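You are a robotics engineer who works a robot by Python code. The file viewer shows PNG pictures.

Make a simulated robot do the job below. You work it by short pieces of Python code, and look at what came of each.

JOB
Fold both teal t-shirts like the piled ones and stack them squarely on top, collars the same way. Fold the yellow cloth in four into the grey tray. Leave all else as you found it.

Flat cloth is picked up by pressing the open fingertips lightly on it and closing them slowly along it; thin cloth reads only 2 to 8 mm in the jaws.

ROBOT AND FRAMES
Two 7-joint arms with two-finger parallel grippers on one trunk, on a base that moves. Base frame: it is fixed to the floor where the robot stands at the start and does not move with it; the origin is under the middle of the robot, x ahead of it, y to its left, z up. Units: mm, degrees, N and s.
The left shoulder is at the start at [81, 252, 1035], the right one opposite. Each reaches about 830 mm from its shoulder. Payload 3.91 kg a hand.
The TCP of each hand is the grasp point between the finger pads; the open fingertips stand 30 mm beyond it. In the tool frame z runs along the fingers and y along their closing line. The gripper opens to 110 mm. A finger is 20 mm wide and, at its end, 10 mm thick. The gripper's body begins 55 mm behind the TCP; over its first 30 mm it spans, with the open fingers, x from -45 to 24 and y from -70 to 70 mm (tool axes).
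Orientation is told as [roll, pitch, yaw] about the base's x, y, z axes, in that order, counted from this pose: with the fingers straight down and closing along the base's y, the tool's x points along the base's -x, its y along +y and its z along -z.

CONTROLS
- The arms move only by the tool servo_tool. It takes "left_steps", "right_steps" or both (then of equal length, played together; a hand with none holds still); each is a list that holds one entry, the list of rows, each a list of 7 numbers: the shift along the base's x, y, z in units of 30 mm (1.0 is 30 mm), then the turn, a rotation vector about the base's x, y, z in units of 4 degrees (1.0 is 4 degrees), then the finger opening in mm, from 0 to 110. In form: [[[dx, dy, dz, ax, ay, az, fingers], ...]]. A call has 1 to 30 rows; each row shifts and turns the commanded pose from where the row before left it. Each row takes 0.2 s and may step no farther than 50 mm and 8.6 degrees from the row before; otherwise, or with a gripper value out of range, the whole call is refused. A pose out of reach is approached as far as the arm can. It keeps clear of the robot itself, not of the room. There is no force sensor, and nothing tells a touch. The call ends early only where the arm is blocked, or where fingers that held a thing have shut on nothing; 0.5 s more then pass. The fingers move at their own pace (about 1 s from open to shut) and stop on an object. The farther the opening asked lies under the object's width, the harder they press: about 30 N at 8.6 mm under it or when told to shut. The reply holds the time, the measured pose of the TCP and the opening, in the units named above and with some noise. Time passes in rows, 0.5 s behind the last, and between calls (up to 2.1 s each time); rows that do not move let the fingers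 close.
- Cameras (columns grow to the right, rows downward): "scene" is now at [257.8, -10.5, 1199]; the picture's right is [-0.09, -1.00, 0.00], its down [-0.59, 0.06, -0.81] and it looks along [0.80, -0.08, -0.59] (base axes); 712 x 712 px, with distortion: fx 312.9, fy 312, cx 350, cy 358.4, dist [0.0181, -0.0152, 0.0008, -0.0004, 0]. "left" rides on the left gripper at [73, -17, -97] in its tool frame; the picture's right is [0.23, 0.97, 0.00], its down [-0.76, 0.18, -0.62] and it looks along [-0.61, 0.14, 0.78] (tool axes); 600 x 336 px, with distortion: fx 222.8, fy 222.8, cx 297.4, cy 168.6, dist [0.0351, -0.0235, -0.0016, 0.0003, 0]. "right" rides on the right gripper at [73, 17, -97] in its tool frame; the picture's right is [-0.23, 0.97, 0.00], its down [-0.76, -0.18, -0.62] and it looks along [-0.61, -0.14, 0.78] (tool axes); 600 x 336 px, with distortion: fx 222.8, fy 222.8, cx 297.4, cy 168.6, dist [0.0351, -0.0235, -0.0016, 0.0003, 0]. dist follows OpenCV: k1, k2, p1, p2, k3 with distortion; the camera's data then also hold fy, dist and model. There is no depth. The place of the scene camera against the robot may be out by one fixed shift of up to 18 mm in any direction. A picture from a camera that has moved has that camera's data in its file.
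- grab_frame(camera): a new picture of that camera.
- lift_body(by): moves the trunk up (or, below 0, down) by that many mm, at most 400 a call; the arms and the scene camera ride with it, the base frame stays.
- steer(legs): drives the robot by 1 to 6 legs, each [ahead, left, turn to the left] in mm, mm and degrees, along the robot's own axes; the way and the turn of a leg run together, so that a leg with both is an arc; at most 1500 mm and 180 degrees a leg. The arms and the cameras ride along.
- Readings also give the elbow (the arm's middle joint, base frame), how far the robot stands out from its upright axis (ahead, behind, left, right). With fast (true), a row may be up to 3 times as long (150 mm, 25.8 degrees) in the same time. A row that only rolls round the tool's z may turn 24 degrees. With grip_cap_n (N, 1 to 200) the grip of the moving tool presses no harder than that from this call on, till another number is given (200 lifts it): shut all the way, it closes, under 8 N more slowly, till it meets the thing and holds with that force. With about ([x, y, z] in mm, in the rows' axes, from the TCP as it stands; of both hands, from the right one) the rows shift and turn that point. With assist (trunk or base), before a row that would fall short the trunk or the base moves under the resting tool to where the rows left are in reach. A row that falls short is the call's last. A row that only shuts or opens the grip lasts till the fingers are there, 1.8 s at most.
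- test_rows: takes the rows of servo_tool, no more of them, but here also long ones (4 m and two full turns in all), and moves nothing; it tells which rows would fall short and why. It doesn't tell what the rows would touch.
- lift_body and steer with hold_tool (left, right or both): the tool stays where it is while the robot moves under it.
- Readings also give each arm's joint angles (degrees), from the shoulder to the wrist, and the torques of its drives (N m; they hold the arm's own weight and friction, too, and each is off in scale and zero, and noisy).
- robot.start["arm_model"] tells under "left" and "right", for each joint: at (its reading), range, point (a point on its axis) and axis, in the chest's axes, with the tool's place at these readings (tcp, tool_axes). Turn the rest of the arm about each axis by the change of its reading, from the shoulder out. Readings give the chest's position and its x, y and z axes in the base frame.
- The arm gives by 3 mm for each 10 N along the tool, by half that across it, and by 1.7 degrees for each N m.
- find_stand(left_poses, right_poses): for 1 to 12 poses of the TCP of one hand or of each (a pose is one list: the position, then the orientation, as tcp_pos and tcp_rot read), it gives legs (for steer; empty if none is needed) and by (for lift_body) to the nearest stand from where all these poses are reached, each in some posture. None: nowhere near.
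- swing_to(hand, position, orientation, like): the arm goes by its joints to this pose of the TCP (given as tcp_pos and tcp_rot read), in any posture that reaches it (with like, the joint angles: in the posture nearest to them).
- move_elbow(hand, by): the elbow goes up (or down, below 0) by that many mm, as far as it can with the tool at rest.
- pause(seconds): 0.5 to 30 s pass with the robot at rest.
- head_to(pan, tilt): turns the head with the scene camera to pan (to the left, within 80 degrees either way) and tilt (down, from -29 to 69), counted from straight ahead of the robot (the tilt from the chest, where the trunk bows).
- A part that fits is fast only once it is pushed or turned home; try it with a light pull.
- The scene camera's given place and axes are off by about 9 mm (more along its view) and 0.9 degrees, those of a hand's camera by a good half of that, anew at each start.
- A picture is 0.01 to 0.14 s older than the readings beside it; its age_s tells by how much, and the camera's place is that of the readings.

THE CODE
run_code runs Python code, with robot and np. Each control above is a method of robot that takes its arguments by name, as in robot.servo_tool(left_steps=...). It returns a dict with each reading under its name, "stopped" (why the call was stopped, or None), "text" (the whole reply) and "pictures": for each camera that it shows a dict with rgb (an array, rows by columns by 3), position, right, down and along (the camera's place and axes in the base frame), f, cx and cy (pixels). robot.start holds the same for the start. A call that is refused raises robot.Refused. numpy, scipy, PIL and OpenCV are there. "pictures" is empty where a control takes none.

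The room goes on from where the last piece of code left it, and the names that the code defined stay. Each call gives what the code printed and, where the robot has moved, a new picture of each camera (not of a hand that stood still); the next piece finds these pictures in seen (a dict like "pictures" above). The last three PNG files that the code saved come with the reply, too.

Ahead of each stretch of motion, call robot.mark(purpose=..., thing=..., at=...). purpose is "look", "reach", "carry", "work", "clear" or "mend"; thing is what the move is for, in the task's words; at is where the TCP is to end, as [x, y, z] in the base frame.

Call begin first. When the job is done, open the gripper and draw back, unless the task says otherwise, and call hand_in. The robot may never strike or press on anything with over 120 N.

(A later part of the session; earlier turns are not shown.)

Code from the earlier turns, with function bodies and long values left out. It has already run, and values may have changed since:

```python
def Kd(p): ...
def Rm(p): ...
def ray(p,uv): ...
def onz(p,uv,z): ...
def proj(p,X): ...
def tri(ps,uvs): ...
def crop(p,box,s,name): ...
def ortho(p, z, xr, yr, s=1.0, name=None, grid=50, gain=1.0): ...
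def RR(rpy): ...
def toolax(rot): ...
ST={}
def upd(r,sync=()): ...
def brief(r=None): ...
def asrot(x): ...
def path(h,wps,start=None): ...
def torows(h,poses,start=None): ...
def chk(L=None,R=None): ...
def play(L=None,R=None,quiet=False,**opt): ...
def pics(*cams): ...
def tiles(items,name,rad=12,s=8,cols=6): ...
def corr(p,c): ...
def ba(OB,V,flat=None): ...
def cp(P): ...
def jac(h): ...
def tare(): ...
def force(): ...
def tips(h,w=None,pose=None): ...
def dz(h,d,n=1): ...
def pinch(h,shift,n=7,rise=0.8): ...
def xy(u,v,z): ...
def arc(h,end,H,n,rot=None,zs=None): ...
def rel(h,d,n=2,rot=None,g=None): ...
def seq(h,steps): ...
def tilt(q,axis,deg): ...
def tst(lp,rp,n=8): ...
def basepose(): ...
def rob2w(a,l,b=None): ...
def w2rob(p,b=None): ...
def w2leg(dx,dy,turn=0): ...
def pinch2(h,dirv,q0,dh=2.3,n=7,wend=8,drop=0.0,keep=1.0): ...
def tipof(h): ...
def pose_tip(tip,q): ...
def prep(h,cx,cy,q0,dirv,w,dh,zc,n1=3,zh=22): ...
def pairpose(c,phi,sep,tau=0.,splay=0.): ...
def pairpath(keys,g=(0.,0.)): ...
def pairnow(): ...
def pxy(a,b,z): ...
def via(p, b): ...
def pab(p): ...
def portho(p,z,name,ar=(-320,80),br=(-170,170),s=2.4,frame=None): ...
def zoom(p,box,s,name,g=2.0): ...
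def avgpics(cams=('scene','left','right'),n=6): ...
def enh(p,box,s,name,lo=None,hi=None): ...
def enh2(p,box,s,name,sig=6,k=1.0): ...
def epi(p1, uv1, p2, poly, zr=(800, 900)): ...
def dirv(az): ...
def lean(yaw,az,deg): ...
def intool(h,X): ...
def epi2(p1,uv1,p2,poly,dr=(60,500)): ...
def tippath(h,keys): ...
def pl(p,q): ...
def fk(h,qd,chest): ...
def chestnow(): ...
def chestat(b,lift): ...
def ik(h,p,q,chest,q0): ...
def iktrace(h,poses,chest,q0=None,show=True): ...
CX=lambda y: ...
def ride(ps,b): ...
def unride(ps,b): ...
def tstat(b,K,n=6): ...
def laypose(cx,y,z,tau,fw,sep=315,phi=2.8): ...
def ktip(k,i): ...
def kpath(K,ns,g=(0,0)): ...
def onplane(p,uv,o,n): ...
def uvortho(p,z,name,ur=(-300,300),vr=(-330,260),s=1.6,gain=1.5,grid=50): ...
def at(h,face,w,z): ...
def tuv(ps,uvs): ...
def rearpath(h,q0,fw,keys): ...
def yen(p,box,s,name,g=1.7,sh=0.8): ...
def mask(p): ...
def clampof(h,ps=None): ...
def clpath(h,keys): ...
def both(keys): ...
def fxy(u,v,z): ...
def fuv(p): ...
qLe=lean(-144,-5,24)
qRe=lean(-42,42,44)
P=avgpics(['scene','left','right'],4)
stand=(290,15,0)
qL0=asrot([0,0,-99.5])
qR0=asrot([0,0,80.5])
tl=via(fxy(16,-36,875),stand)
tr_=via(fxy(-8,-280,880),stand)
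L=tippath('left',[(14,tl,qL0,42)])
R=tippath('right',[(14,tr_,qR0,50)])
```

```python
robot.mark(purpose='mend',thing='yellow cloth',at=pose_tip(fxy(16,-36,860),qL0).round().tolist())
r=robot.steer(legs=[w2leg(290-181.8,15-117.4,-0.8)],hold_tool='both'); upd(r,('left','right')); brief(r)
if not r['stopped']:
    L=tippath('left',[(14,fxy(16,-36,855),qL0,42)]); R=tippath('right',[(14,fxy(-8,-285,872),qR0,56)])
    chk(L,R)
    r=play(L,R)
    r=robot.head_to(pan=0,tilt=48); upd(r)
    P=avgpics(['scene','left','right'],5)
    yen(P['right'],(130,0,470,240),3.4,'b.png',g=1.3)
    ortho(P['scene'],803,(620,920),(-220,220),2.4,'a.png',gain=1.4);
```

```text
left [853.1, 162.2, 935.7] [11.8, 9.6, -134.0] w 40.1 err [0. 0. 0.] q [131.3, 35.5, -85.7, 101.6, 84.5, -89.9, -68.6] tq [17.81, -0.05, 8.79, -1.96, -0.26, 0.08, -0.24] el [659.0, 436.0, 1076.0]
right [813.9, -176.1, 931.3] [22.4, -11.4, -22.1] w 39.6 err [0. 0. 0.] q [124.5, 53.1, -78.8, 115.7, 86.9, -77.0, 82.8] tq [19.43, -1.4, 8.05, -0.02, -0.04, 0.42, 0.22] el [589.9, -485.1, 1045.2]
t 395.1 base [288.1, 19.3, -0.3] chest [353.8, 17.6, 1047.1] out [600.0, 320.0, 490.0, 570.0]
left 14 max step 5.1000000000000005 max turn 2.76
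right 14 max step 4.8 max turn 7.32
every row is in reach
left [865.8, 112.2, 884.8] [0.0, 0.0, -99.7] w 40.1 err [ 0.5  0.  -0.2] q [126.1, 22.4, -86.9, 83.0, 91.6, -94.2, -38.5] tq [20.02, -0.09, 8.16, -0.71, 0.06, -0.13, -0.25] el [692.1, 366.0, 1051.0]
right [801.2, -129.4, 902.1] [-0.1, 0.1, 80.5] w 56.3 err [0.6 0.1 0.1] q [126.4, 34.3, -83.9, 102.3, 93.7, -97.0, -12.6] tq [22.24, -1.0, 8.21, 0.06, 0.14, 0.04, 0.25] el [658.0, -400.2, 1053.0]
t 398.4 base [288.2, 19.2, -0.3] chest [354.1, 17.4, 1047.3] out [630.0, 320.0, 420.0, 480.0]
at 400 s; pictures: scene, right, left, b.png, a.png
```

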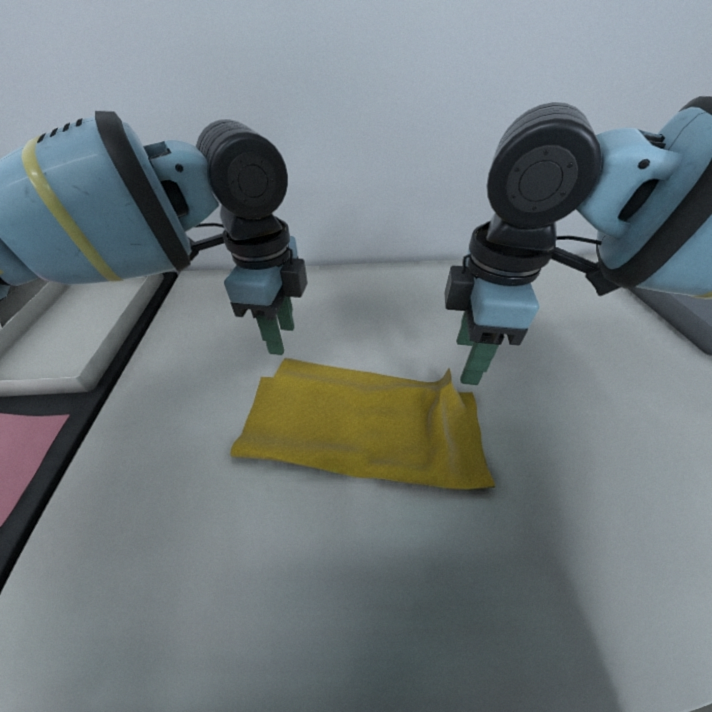

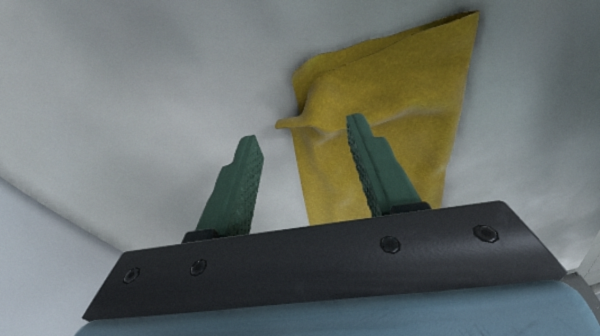

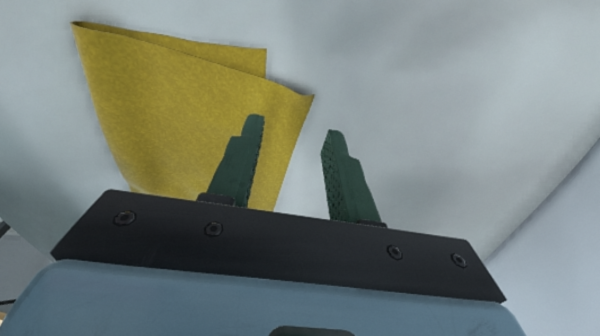

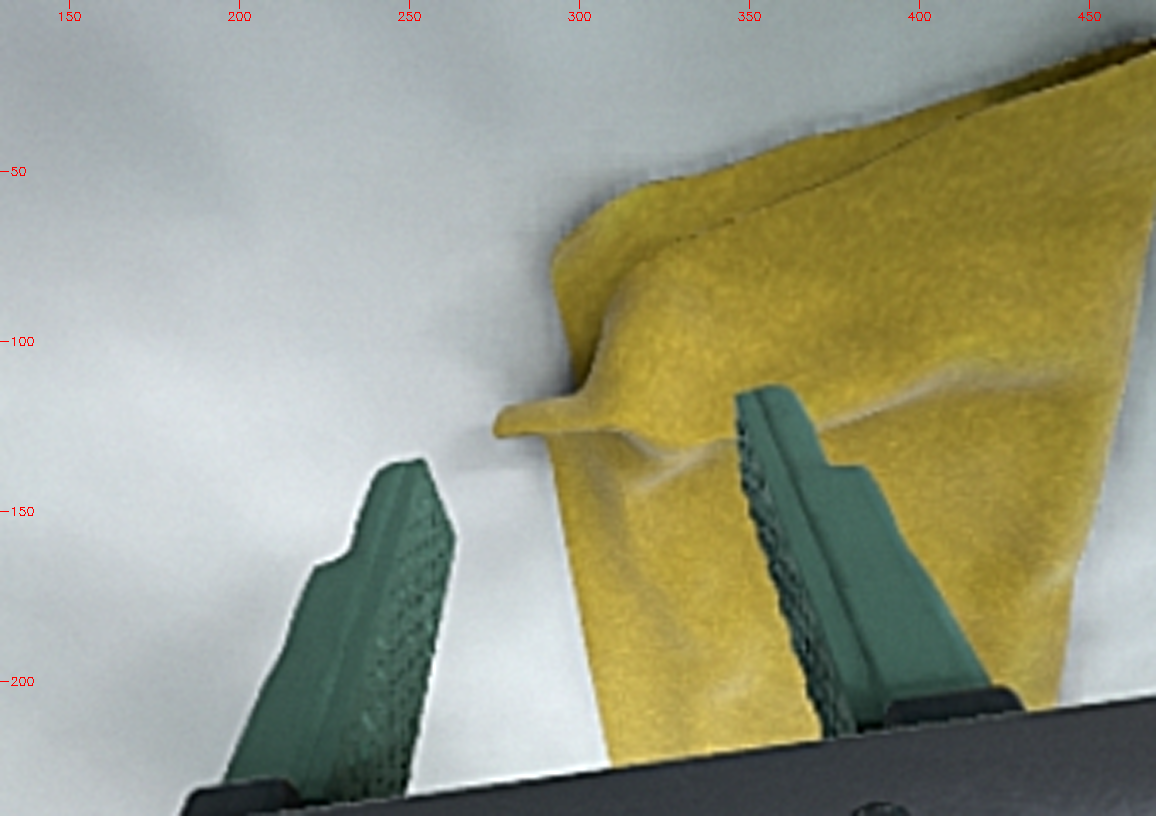

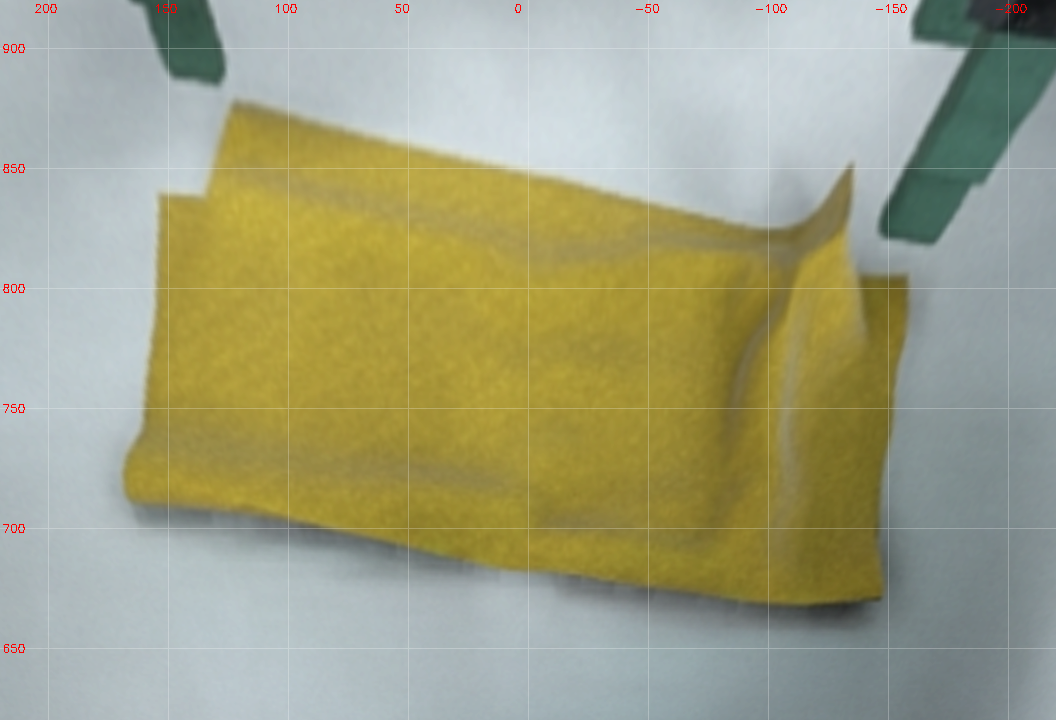

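```python
P=avgpics(['scene','left','right'],10)
yen(P['scene'],(405,355,505,455),10,'a.png',g=1.6,sh=1.2)
yen(P['right'],(260,40,370,170),8,'b.png',g=1.8,sh=1.0)
ortho(P['right'],806,(650,860),(-190,-30),5,'c.png',gain=1.7,grid=20);
```

```text
at 400 s; pictures: a.png, b.png, c.png
```

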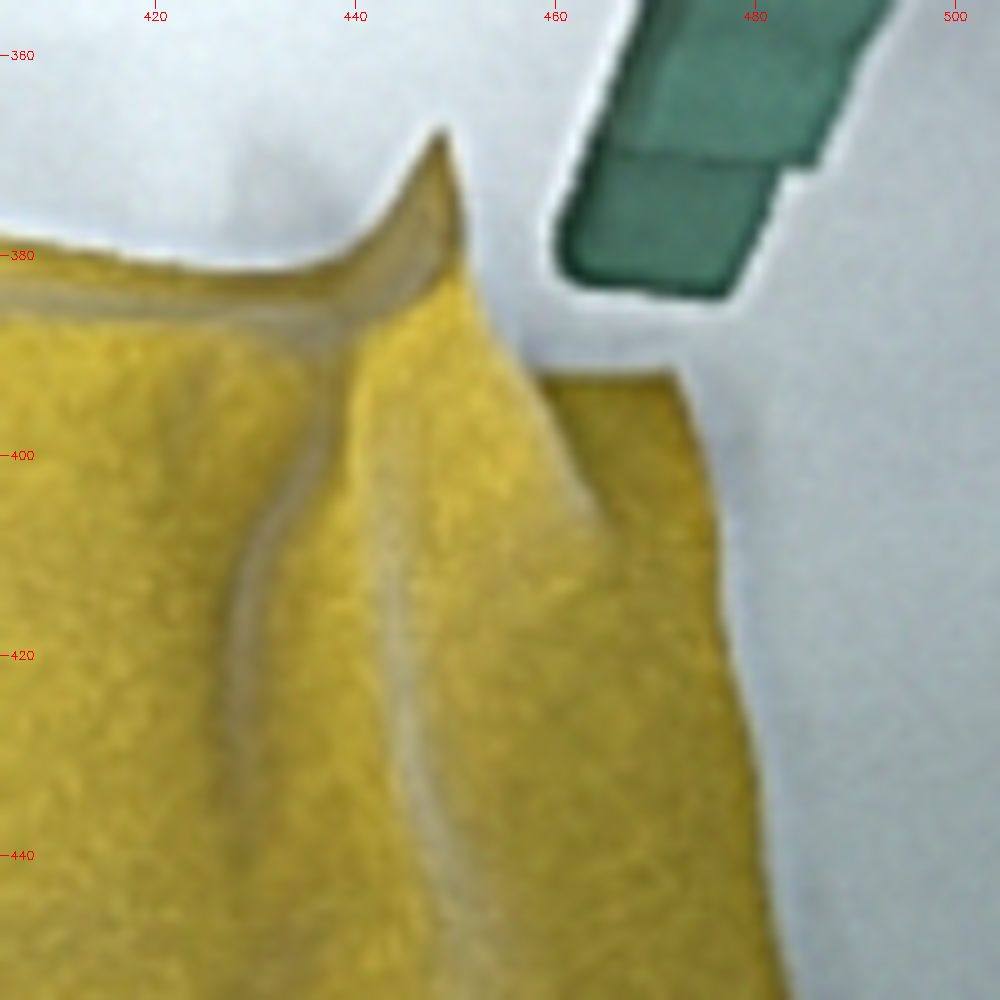

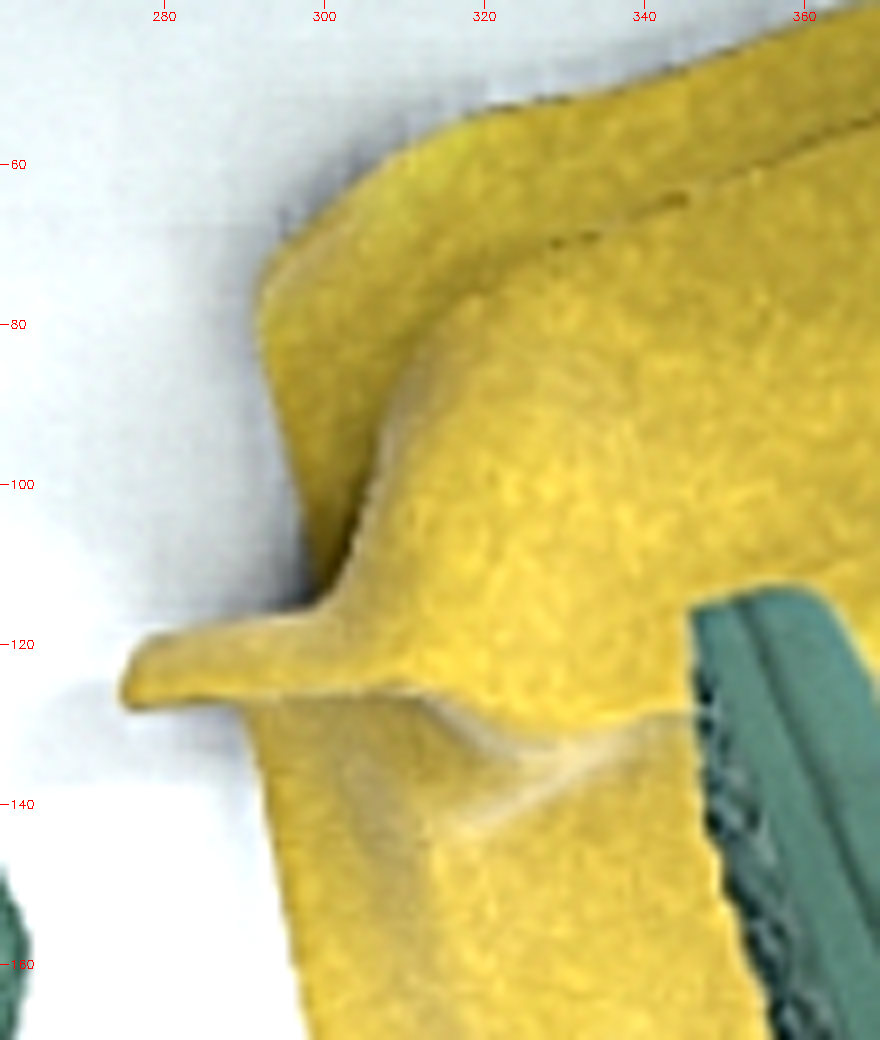

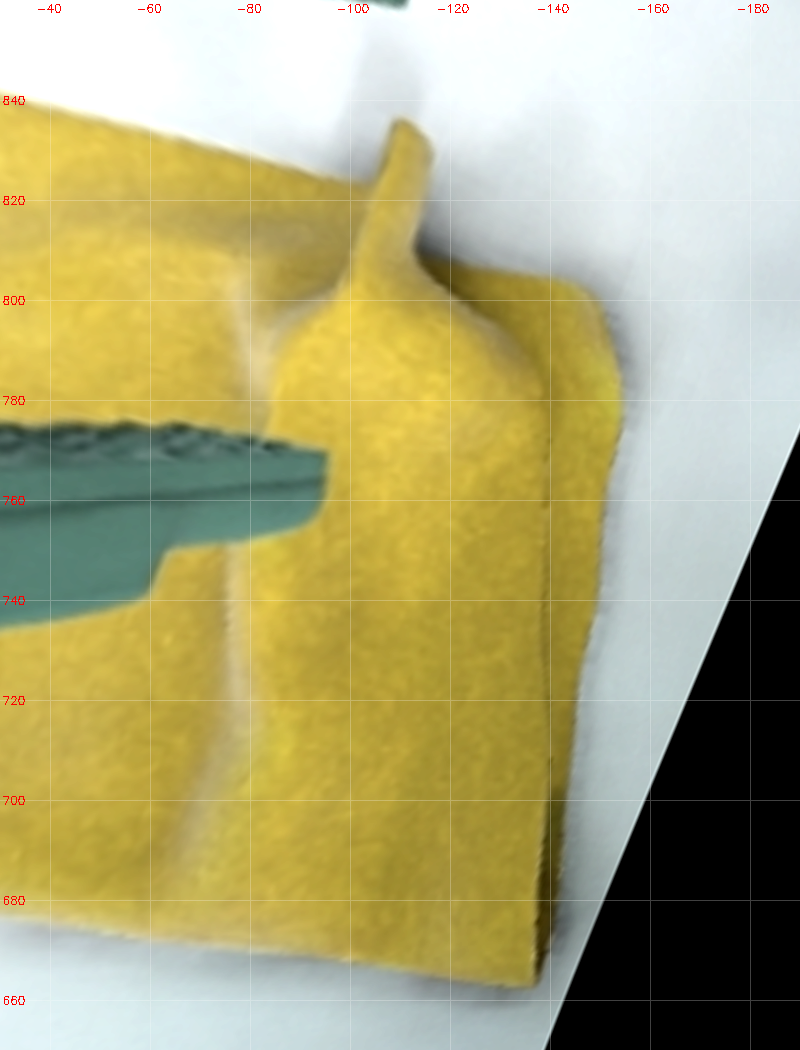

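```python
yen(P['left'],(220,30,360,190),6,'a.png',g=1.4)
ortho(P['left'],802,(790,910),(60,190),7,'b.png',gain=1.3,grid=10);
print(tri([P['scene'],P['left']],[(285,358.5),(315,95)]))
print(tri([P['scene'],P['left']],[(261,377.5),(266.5,49)]))
print(tri([P['scene'],P['right']],[(448.5,367.5),(275,126)]))
print(tri([P['scene'],P['right']],[(472,391.5),(292,75)]))
print(tri([P['scene'],P['right']],[(494,486),(479,12)]))
print(tri([P['scene'],P['left']],[(231,455),(71,23)]))
```

```text
(array([881.26151862, 121.24312248, 799.33989704]), [2.1138105238250375, 2.113810523825129])
(array([842.04910567, 153.09935947, 798.19752069]), [1.624919302321889, 1.6249193023216681])
(array([ 827.2573299 , -122.83527075,  831.92223836]), [0.09519958990485441, 0.09519958990477208])
(array([ 798.78583018, -151.55530944,  814.9050596 ]), [1.9378665198050276, 1.937866519804989])
(array([ 667.20774426, -139.96557832,  815.63438189]), [1.3837345422772296, 1.3837345422772191])
(array([711.56865917, 163.78823848, 805.8452517 ]), [1.2722171918505194, 1.272217191850676])
at 400 s; pictures: a.png, b.png
```

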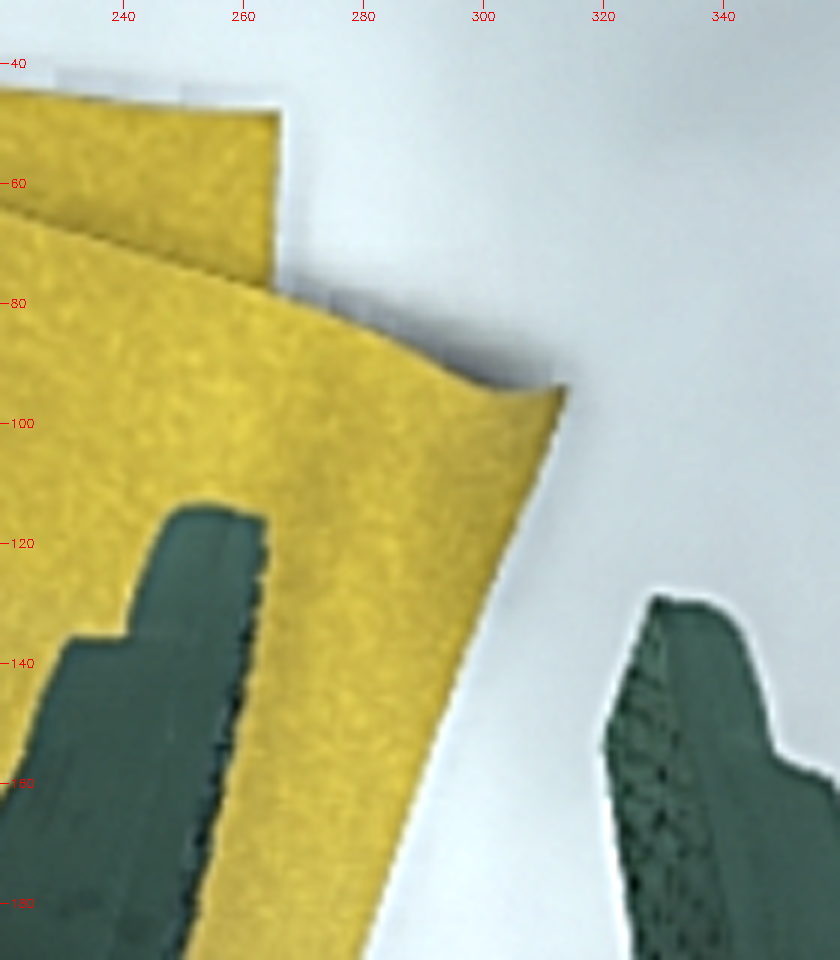

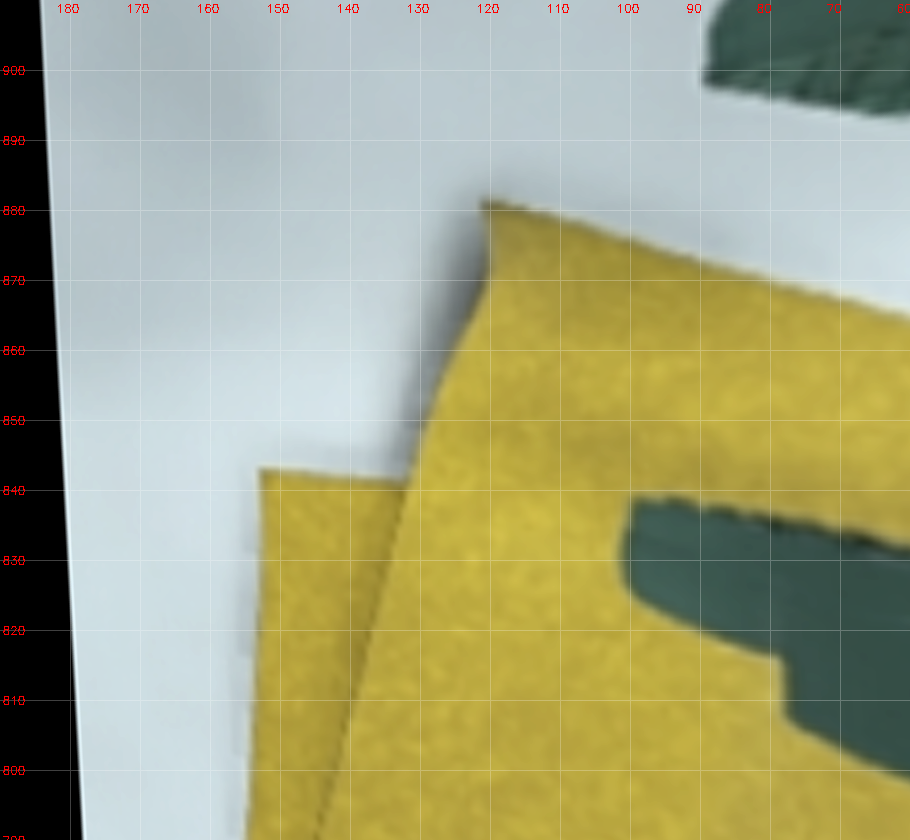

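```python
qL0=asrot([0,0,-105.5]); dv=dirv(164.5)
L=prep('left',859,116.2,qL0,dv,26,0.9,828.6,n1=3,zh=18)
robot.mark(purpose='mend',thing='yellow cloth',at=L[-1][0].round().tolist())
r=play(L)
P=avgpics(['left'],3); yen(P['left'],(200,40,400,220),5,'a.png',g=1.4)
```

```text
left [859.9, 116.1, 830.3] [-1.3, -0.3, -105.6] w 26.2 err [0.2 0.1 1.7] q [120.7, 23.2, -88.4, 84.0, 88.3, -90.9, -44.4] tq [17.67, -0.55, 7.28, -0.75, -0.1, 0.07, -0.22] el [690.0, 370.1, 1021.0]
right [800.8, -129.5, 902.4] [-0.1, 0.1, 80.4] w 56.3 err [ 0.2 -0.   0.4] q [126.4, 34.4, -83.9, 102.4, 93.7, -97.0, -12.5] tq [22.0, -1.52, 7.95, 0.01, 0.09, -0.03, 0.2] el [658.0, -400.2, 1053.0]
t 401.0 base [288.2, 19.2, -0.3] chest [353.7, 17.4, 1047.3] out [630.0, 320.0, 420.0, 480.0]
at 401 s; pictures: scene, left, a.png
```

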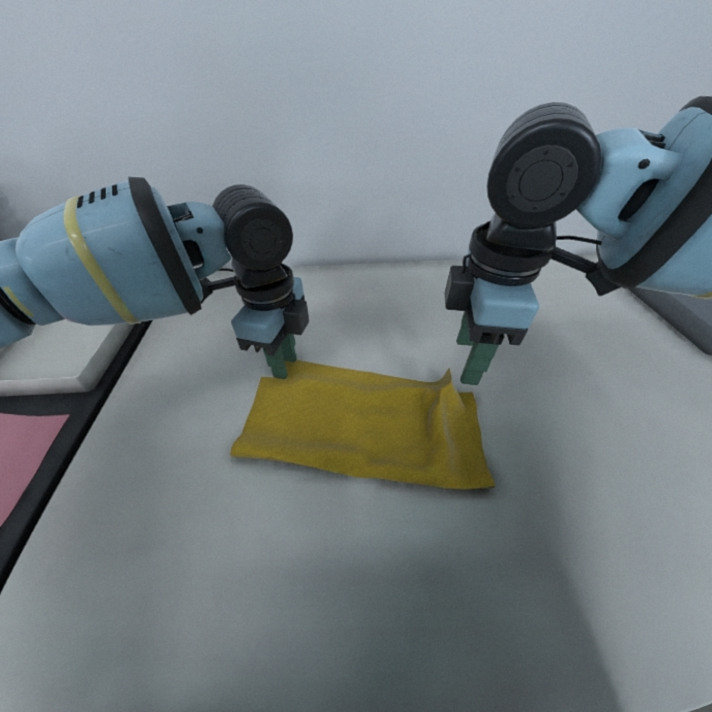

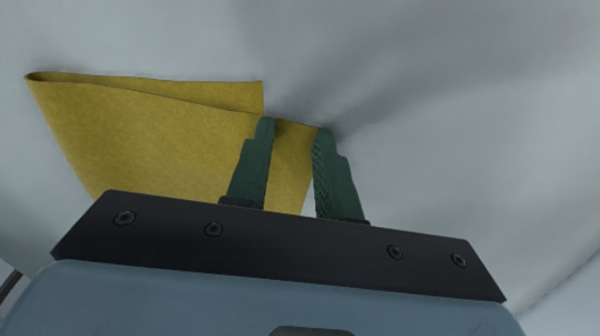

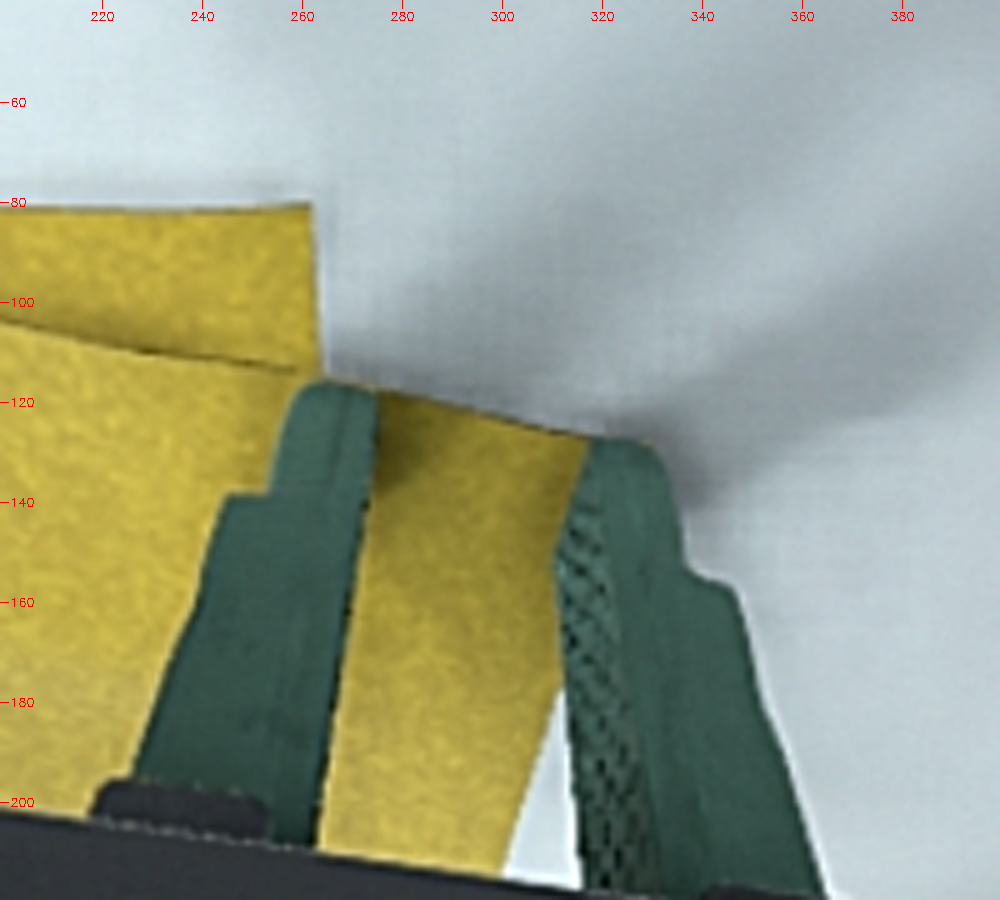

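```python
L=pinch2('left',dv,qL0,dh=0.9,n=5,wend=8,drop=0)
r=play(L)
P=avgpics(['left'],3); yen(P['left'],(200,40,400,220),5,'a.png',g=1.4)
if ST['left_grip_width']>1.0:
    L=tippath('left',[(3,fxy(-10,-28,822),qL0,0),(7,fxy(-68,14,856),asrot([0,0,-101]),0)])
    robot.mark(purpose='mend',thing='yellow cloth',at=L[-1][0].round().tolist())
    r=play(L)
    P=avgpics(['scene','left','right'],5)
    yen(P['right'],(200,0,500,230),3.8,'b.png',g=1.6)
    ortho(P['scene'],803,(620,920),(-220,220),2.4,'c.png',gain=1.4);
```

```text
left [852.4, 118.2, 830.2] [-2.9, -0.4, -105.6] w 1.6 err [ 0.6 -0.   1.6] q [121.3, 23.6, -89.2, 84.7, 90.2, -91.3, -44.0] tq [17.18, -0.67, 6.74, -1.1, 0.0, -0.09, -0.27] el [689.9, 372.8, 1023.1]
right [800.8, -129.6, 902.3] [-0.1, 0.1, 80.4] w 56.3 err [ 0.2 -0.1  0.3] q [126.4, 34.4, -83.9, 102.4, 93.7, -97.0, -12.5] tq [22.2, -1.55, 8.18, 0.18, 0.1, -0.04, 0.19] el [658.0, -400.2, 1053.0]
t 403.1 base [288.2, 19.2, -0.3] chest [353.7, 17.4, 1047.2] out [630.0, 320.0, 420.0, 480.0]
left [791.6, 175.3, 885.8] [-0.2, -0.4, -101.1] w 1.6 err [ 0.9 -0.  -0.2] q [125.7, 38.4, -86.0, 106.3, 93.4, -94.4, -32.6] tq [17.29, -0.54, 8.47, -0.46, 0.23, -0.27, -0.15] el [653.0, 450.0, 1050.0]
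right [801.1, -129.6, 902.1] [-0.1, 0.1, 80.4] w 56.3 err [ 0.5 -0.1  0.1] q [126.2, 34.4, -84.0, 102.4, 93.6, -96.9, -12.6] tq [22.71, -1.56, 8.02, 0.17, 0.11, -0.1, 0.22] el [657.9, -399.8, 1054.0]
t 405.6 base [288.2, 19.2, -0.3] chest [353.6, 17.3, 1048.8] out [570.0, 320.0, 500.0, 480.0]
at 406 s; pictures: scene, left, a.png, b.png, c.png
```

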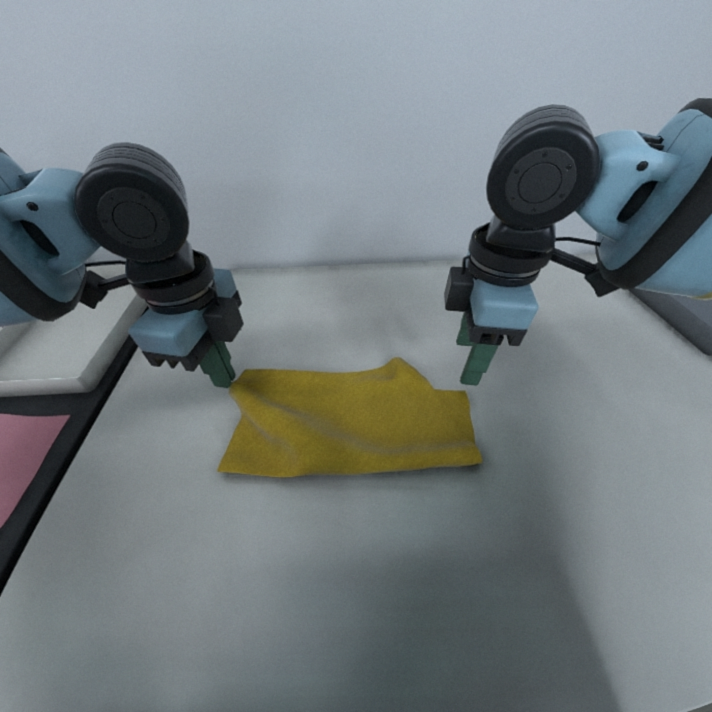

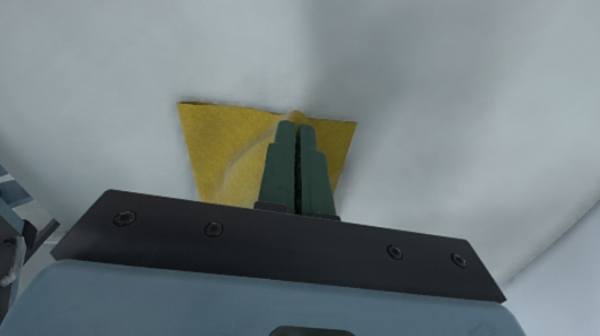

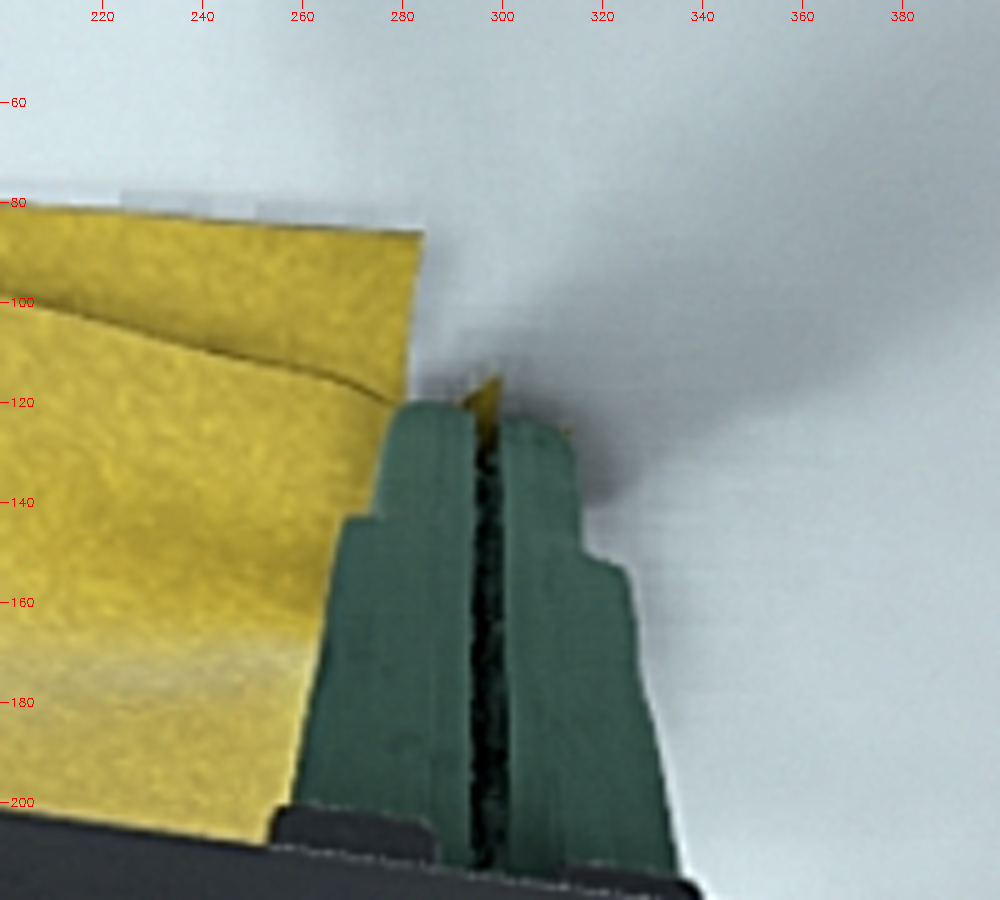

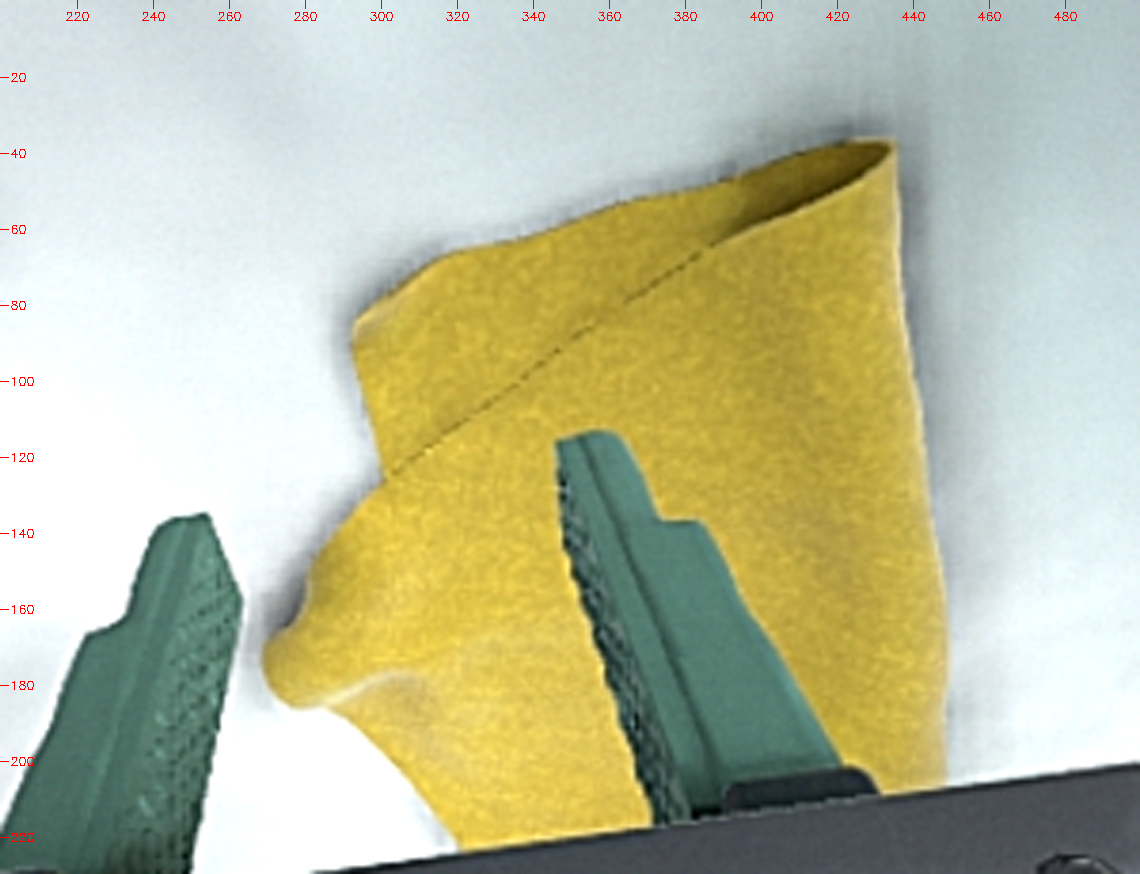

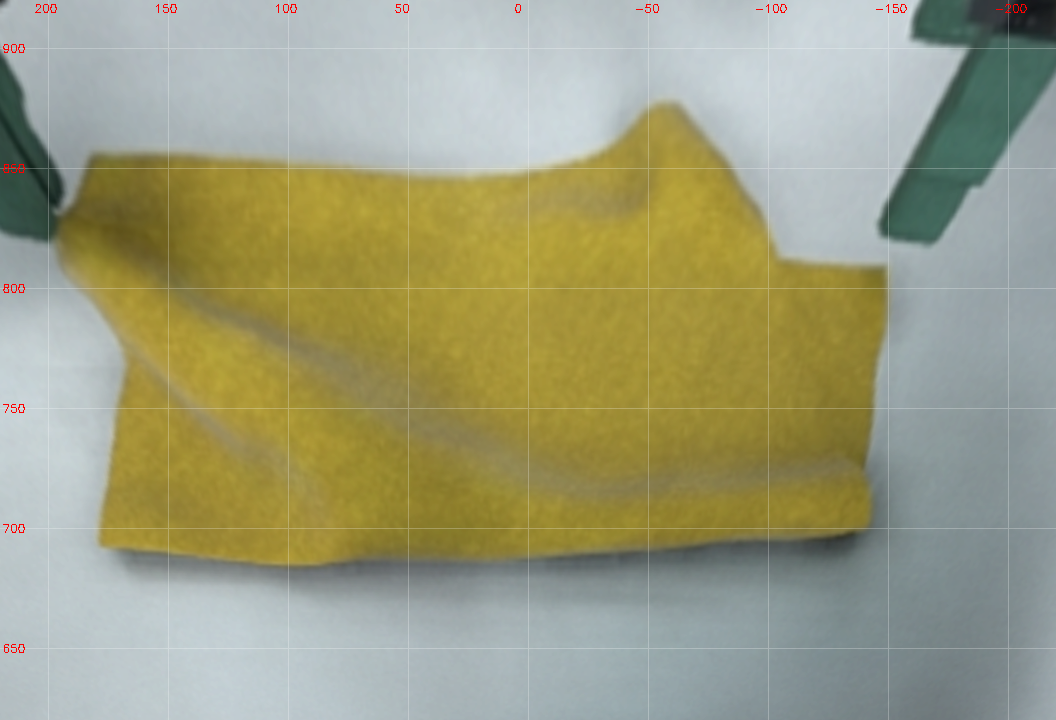

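```python
P=avgpics(['scene','left','right'],10)
yen(P['scene'],(350,335,450,415),11,'a.png',g=1.6,sh=1.2)
yen(P['right'],(250,110,350,220),9,'b.png',g=1.5,sh=1.0)
ortho(P['right'],804,(680,900),(-170,30),5,'c.png',gain=1.5,grid=20);
```

```text
at 406 s; pictures: a.png, b.png, c.png
```

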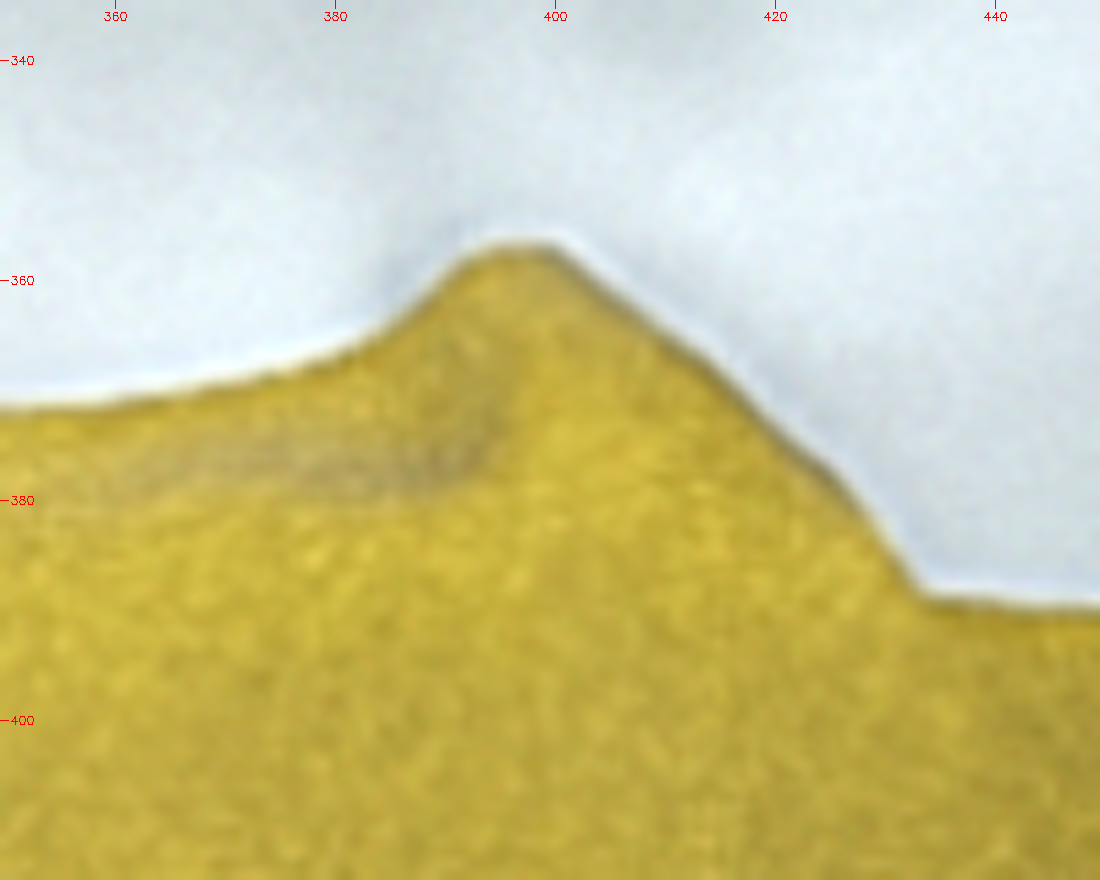

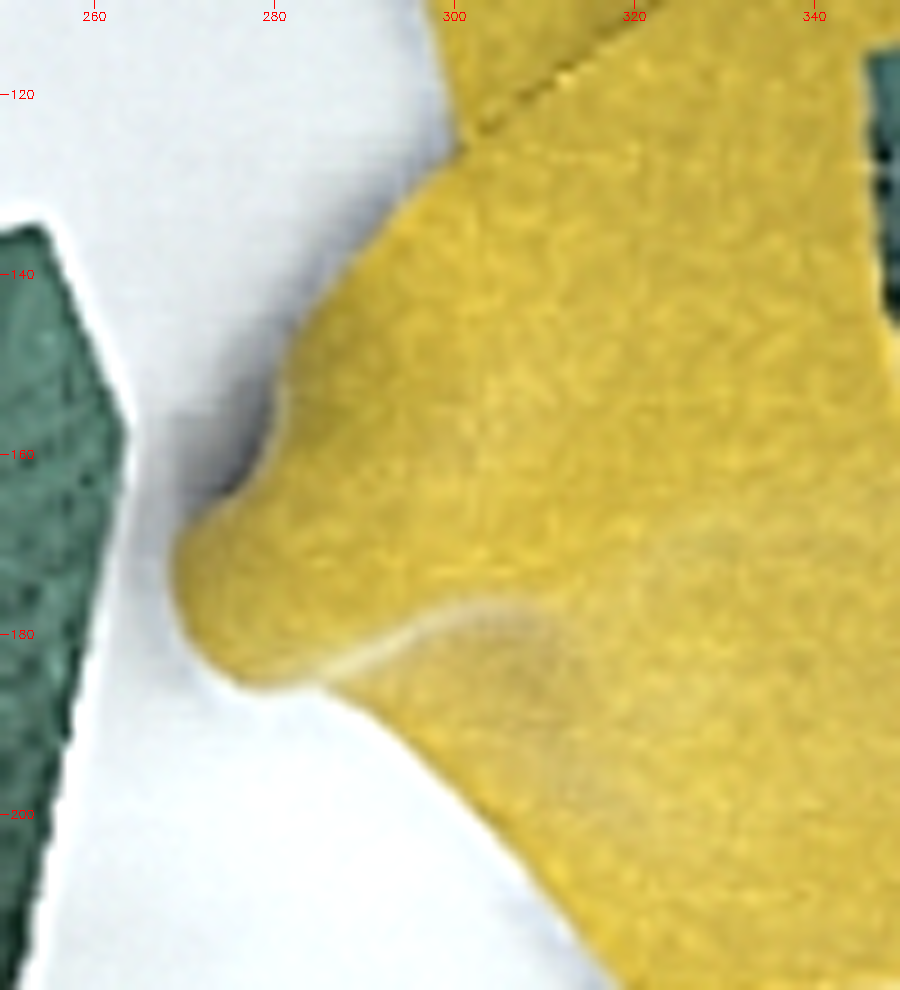

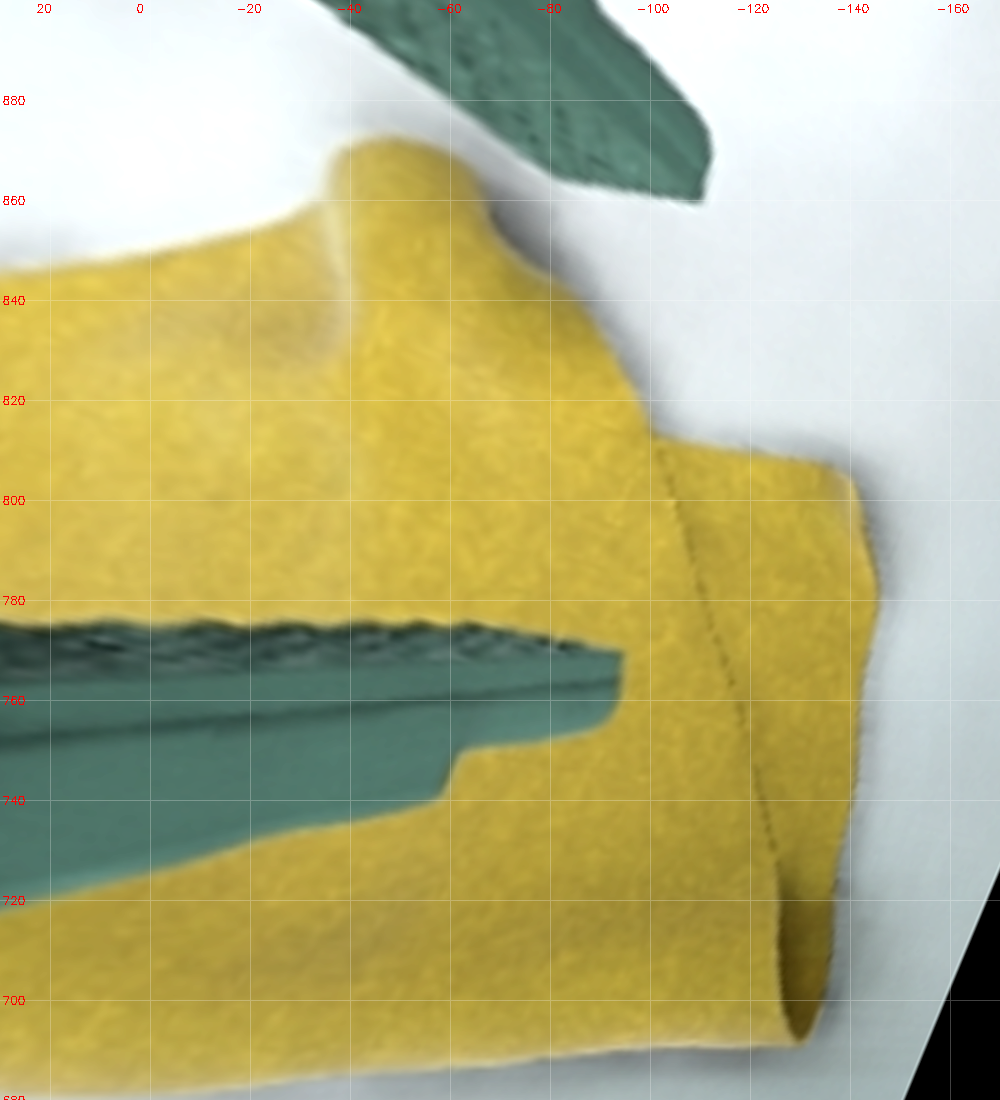

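```python
qR0=asrot([0,0,180])
R=tippath('right',[(13,(826,-74,848),qR0,28)])
chk(None,R)
robot.mark(purpose='mend',thing='yellow cloth',at=R[-1][0].round().tolist())
r=play(None,R)
P=avgpics(['scene','right'],6)
yen(P['right'],(180,0,420,200),5,'b.png',g=1.5,sh=1.0)
ortho(P['right'],803,(760,900),(-160,20),6,'c.png',gain=1.5,grid=10);
```

```text
right 13 max step 5.1000000000000005 max turn 7.64
every row is in reach
left [790.8, 175.2, 885.8] [-0.3, -0.4, -101.2] w 1.6 err [ 0.1 -0.1 -0.2] q [125.7, 38.4, -86.0, 106.5, 93.4, -94.4, -32.5] tq [17.09, -0.39, 8.2, -1.21, 0.03, -0.11, -0.29] el [652.8, 450.0, 1048.9]
right [827.4, -73.5, 878.6] [0.2, -0.2, 179.9] w 27.3 err [1.4 0.5 0.6] q [123.4, 23.8, -84.3, 92.0, 90.0, -95.9, -112.2] tq [23.65, -1.39, 8.19, 1.04, 0.03, 0.07, 0.23] el [683.9, -344.0, 1038.9]
t 408.9 base [288.2, 19.2, -0.3] chest [353.6, 17.3, 1048.6] out [640.0, 320.0, 500.0, 430.0]
at 409 s; pictures: scene, right, b.png, c.png
```

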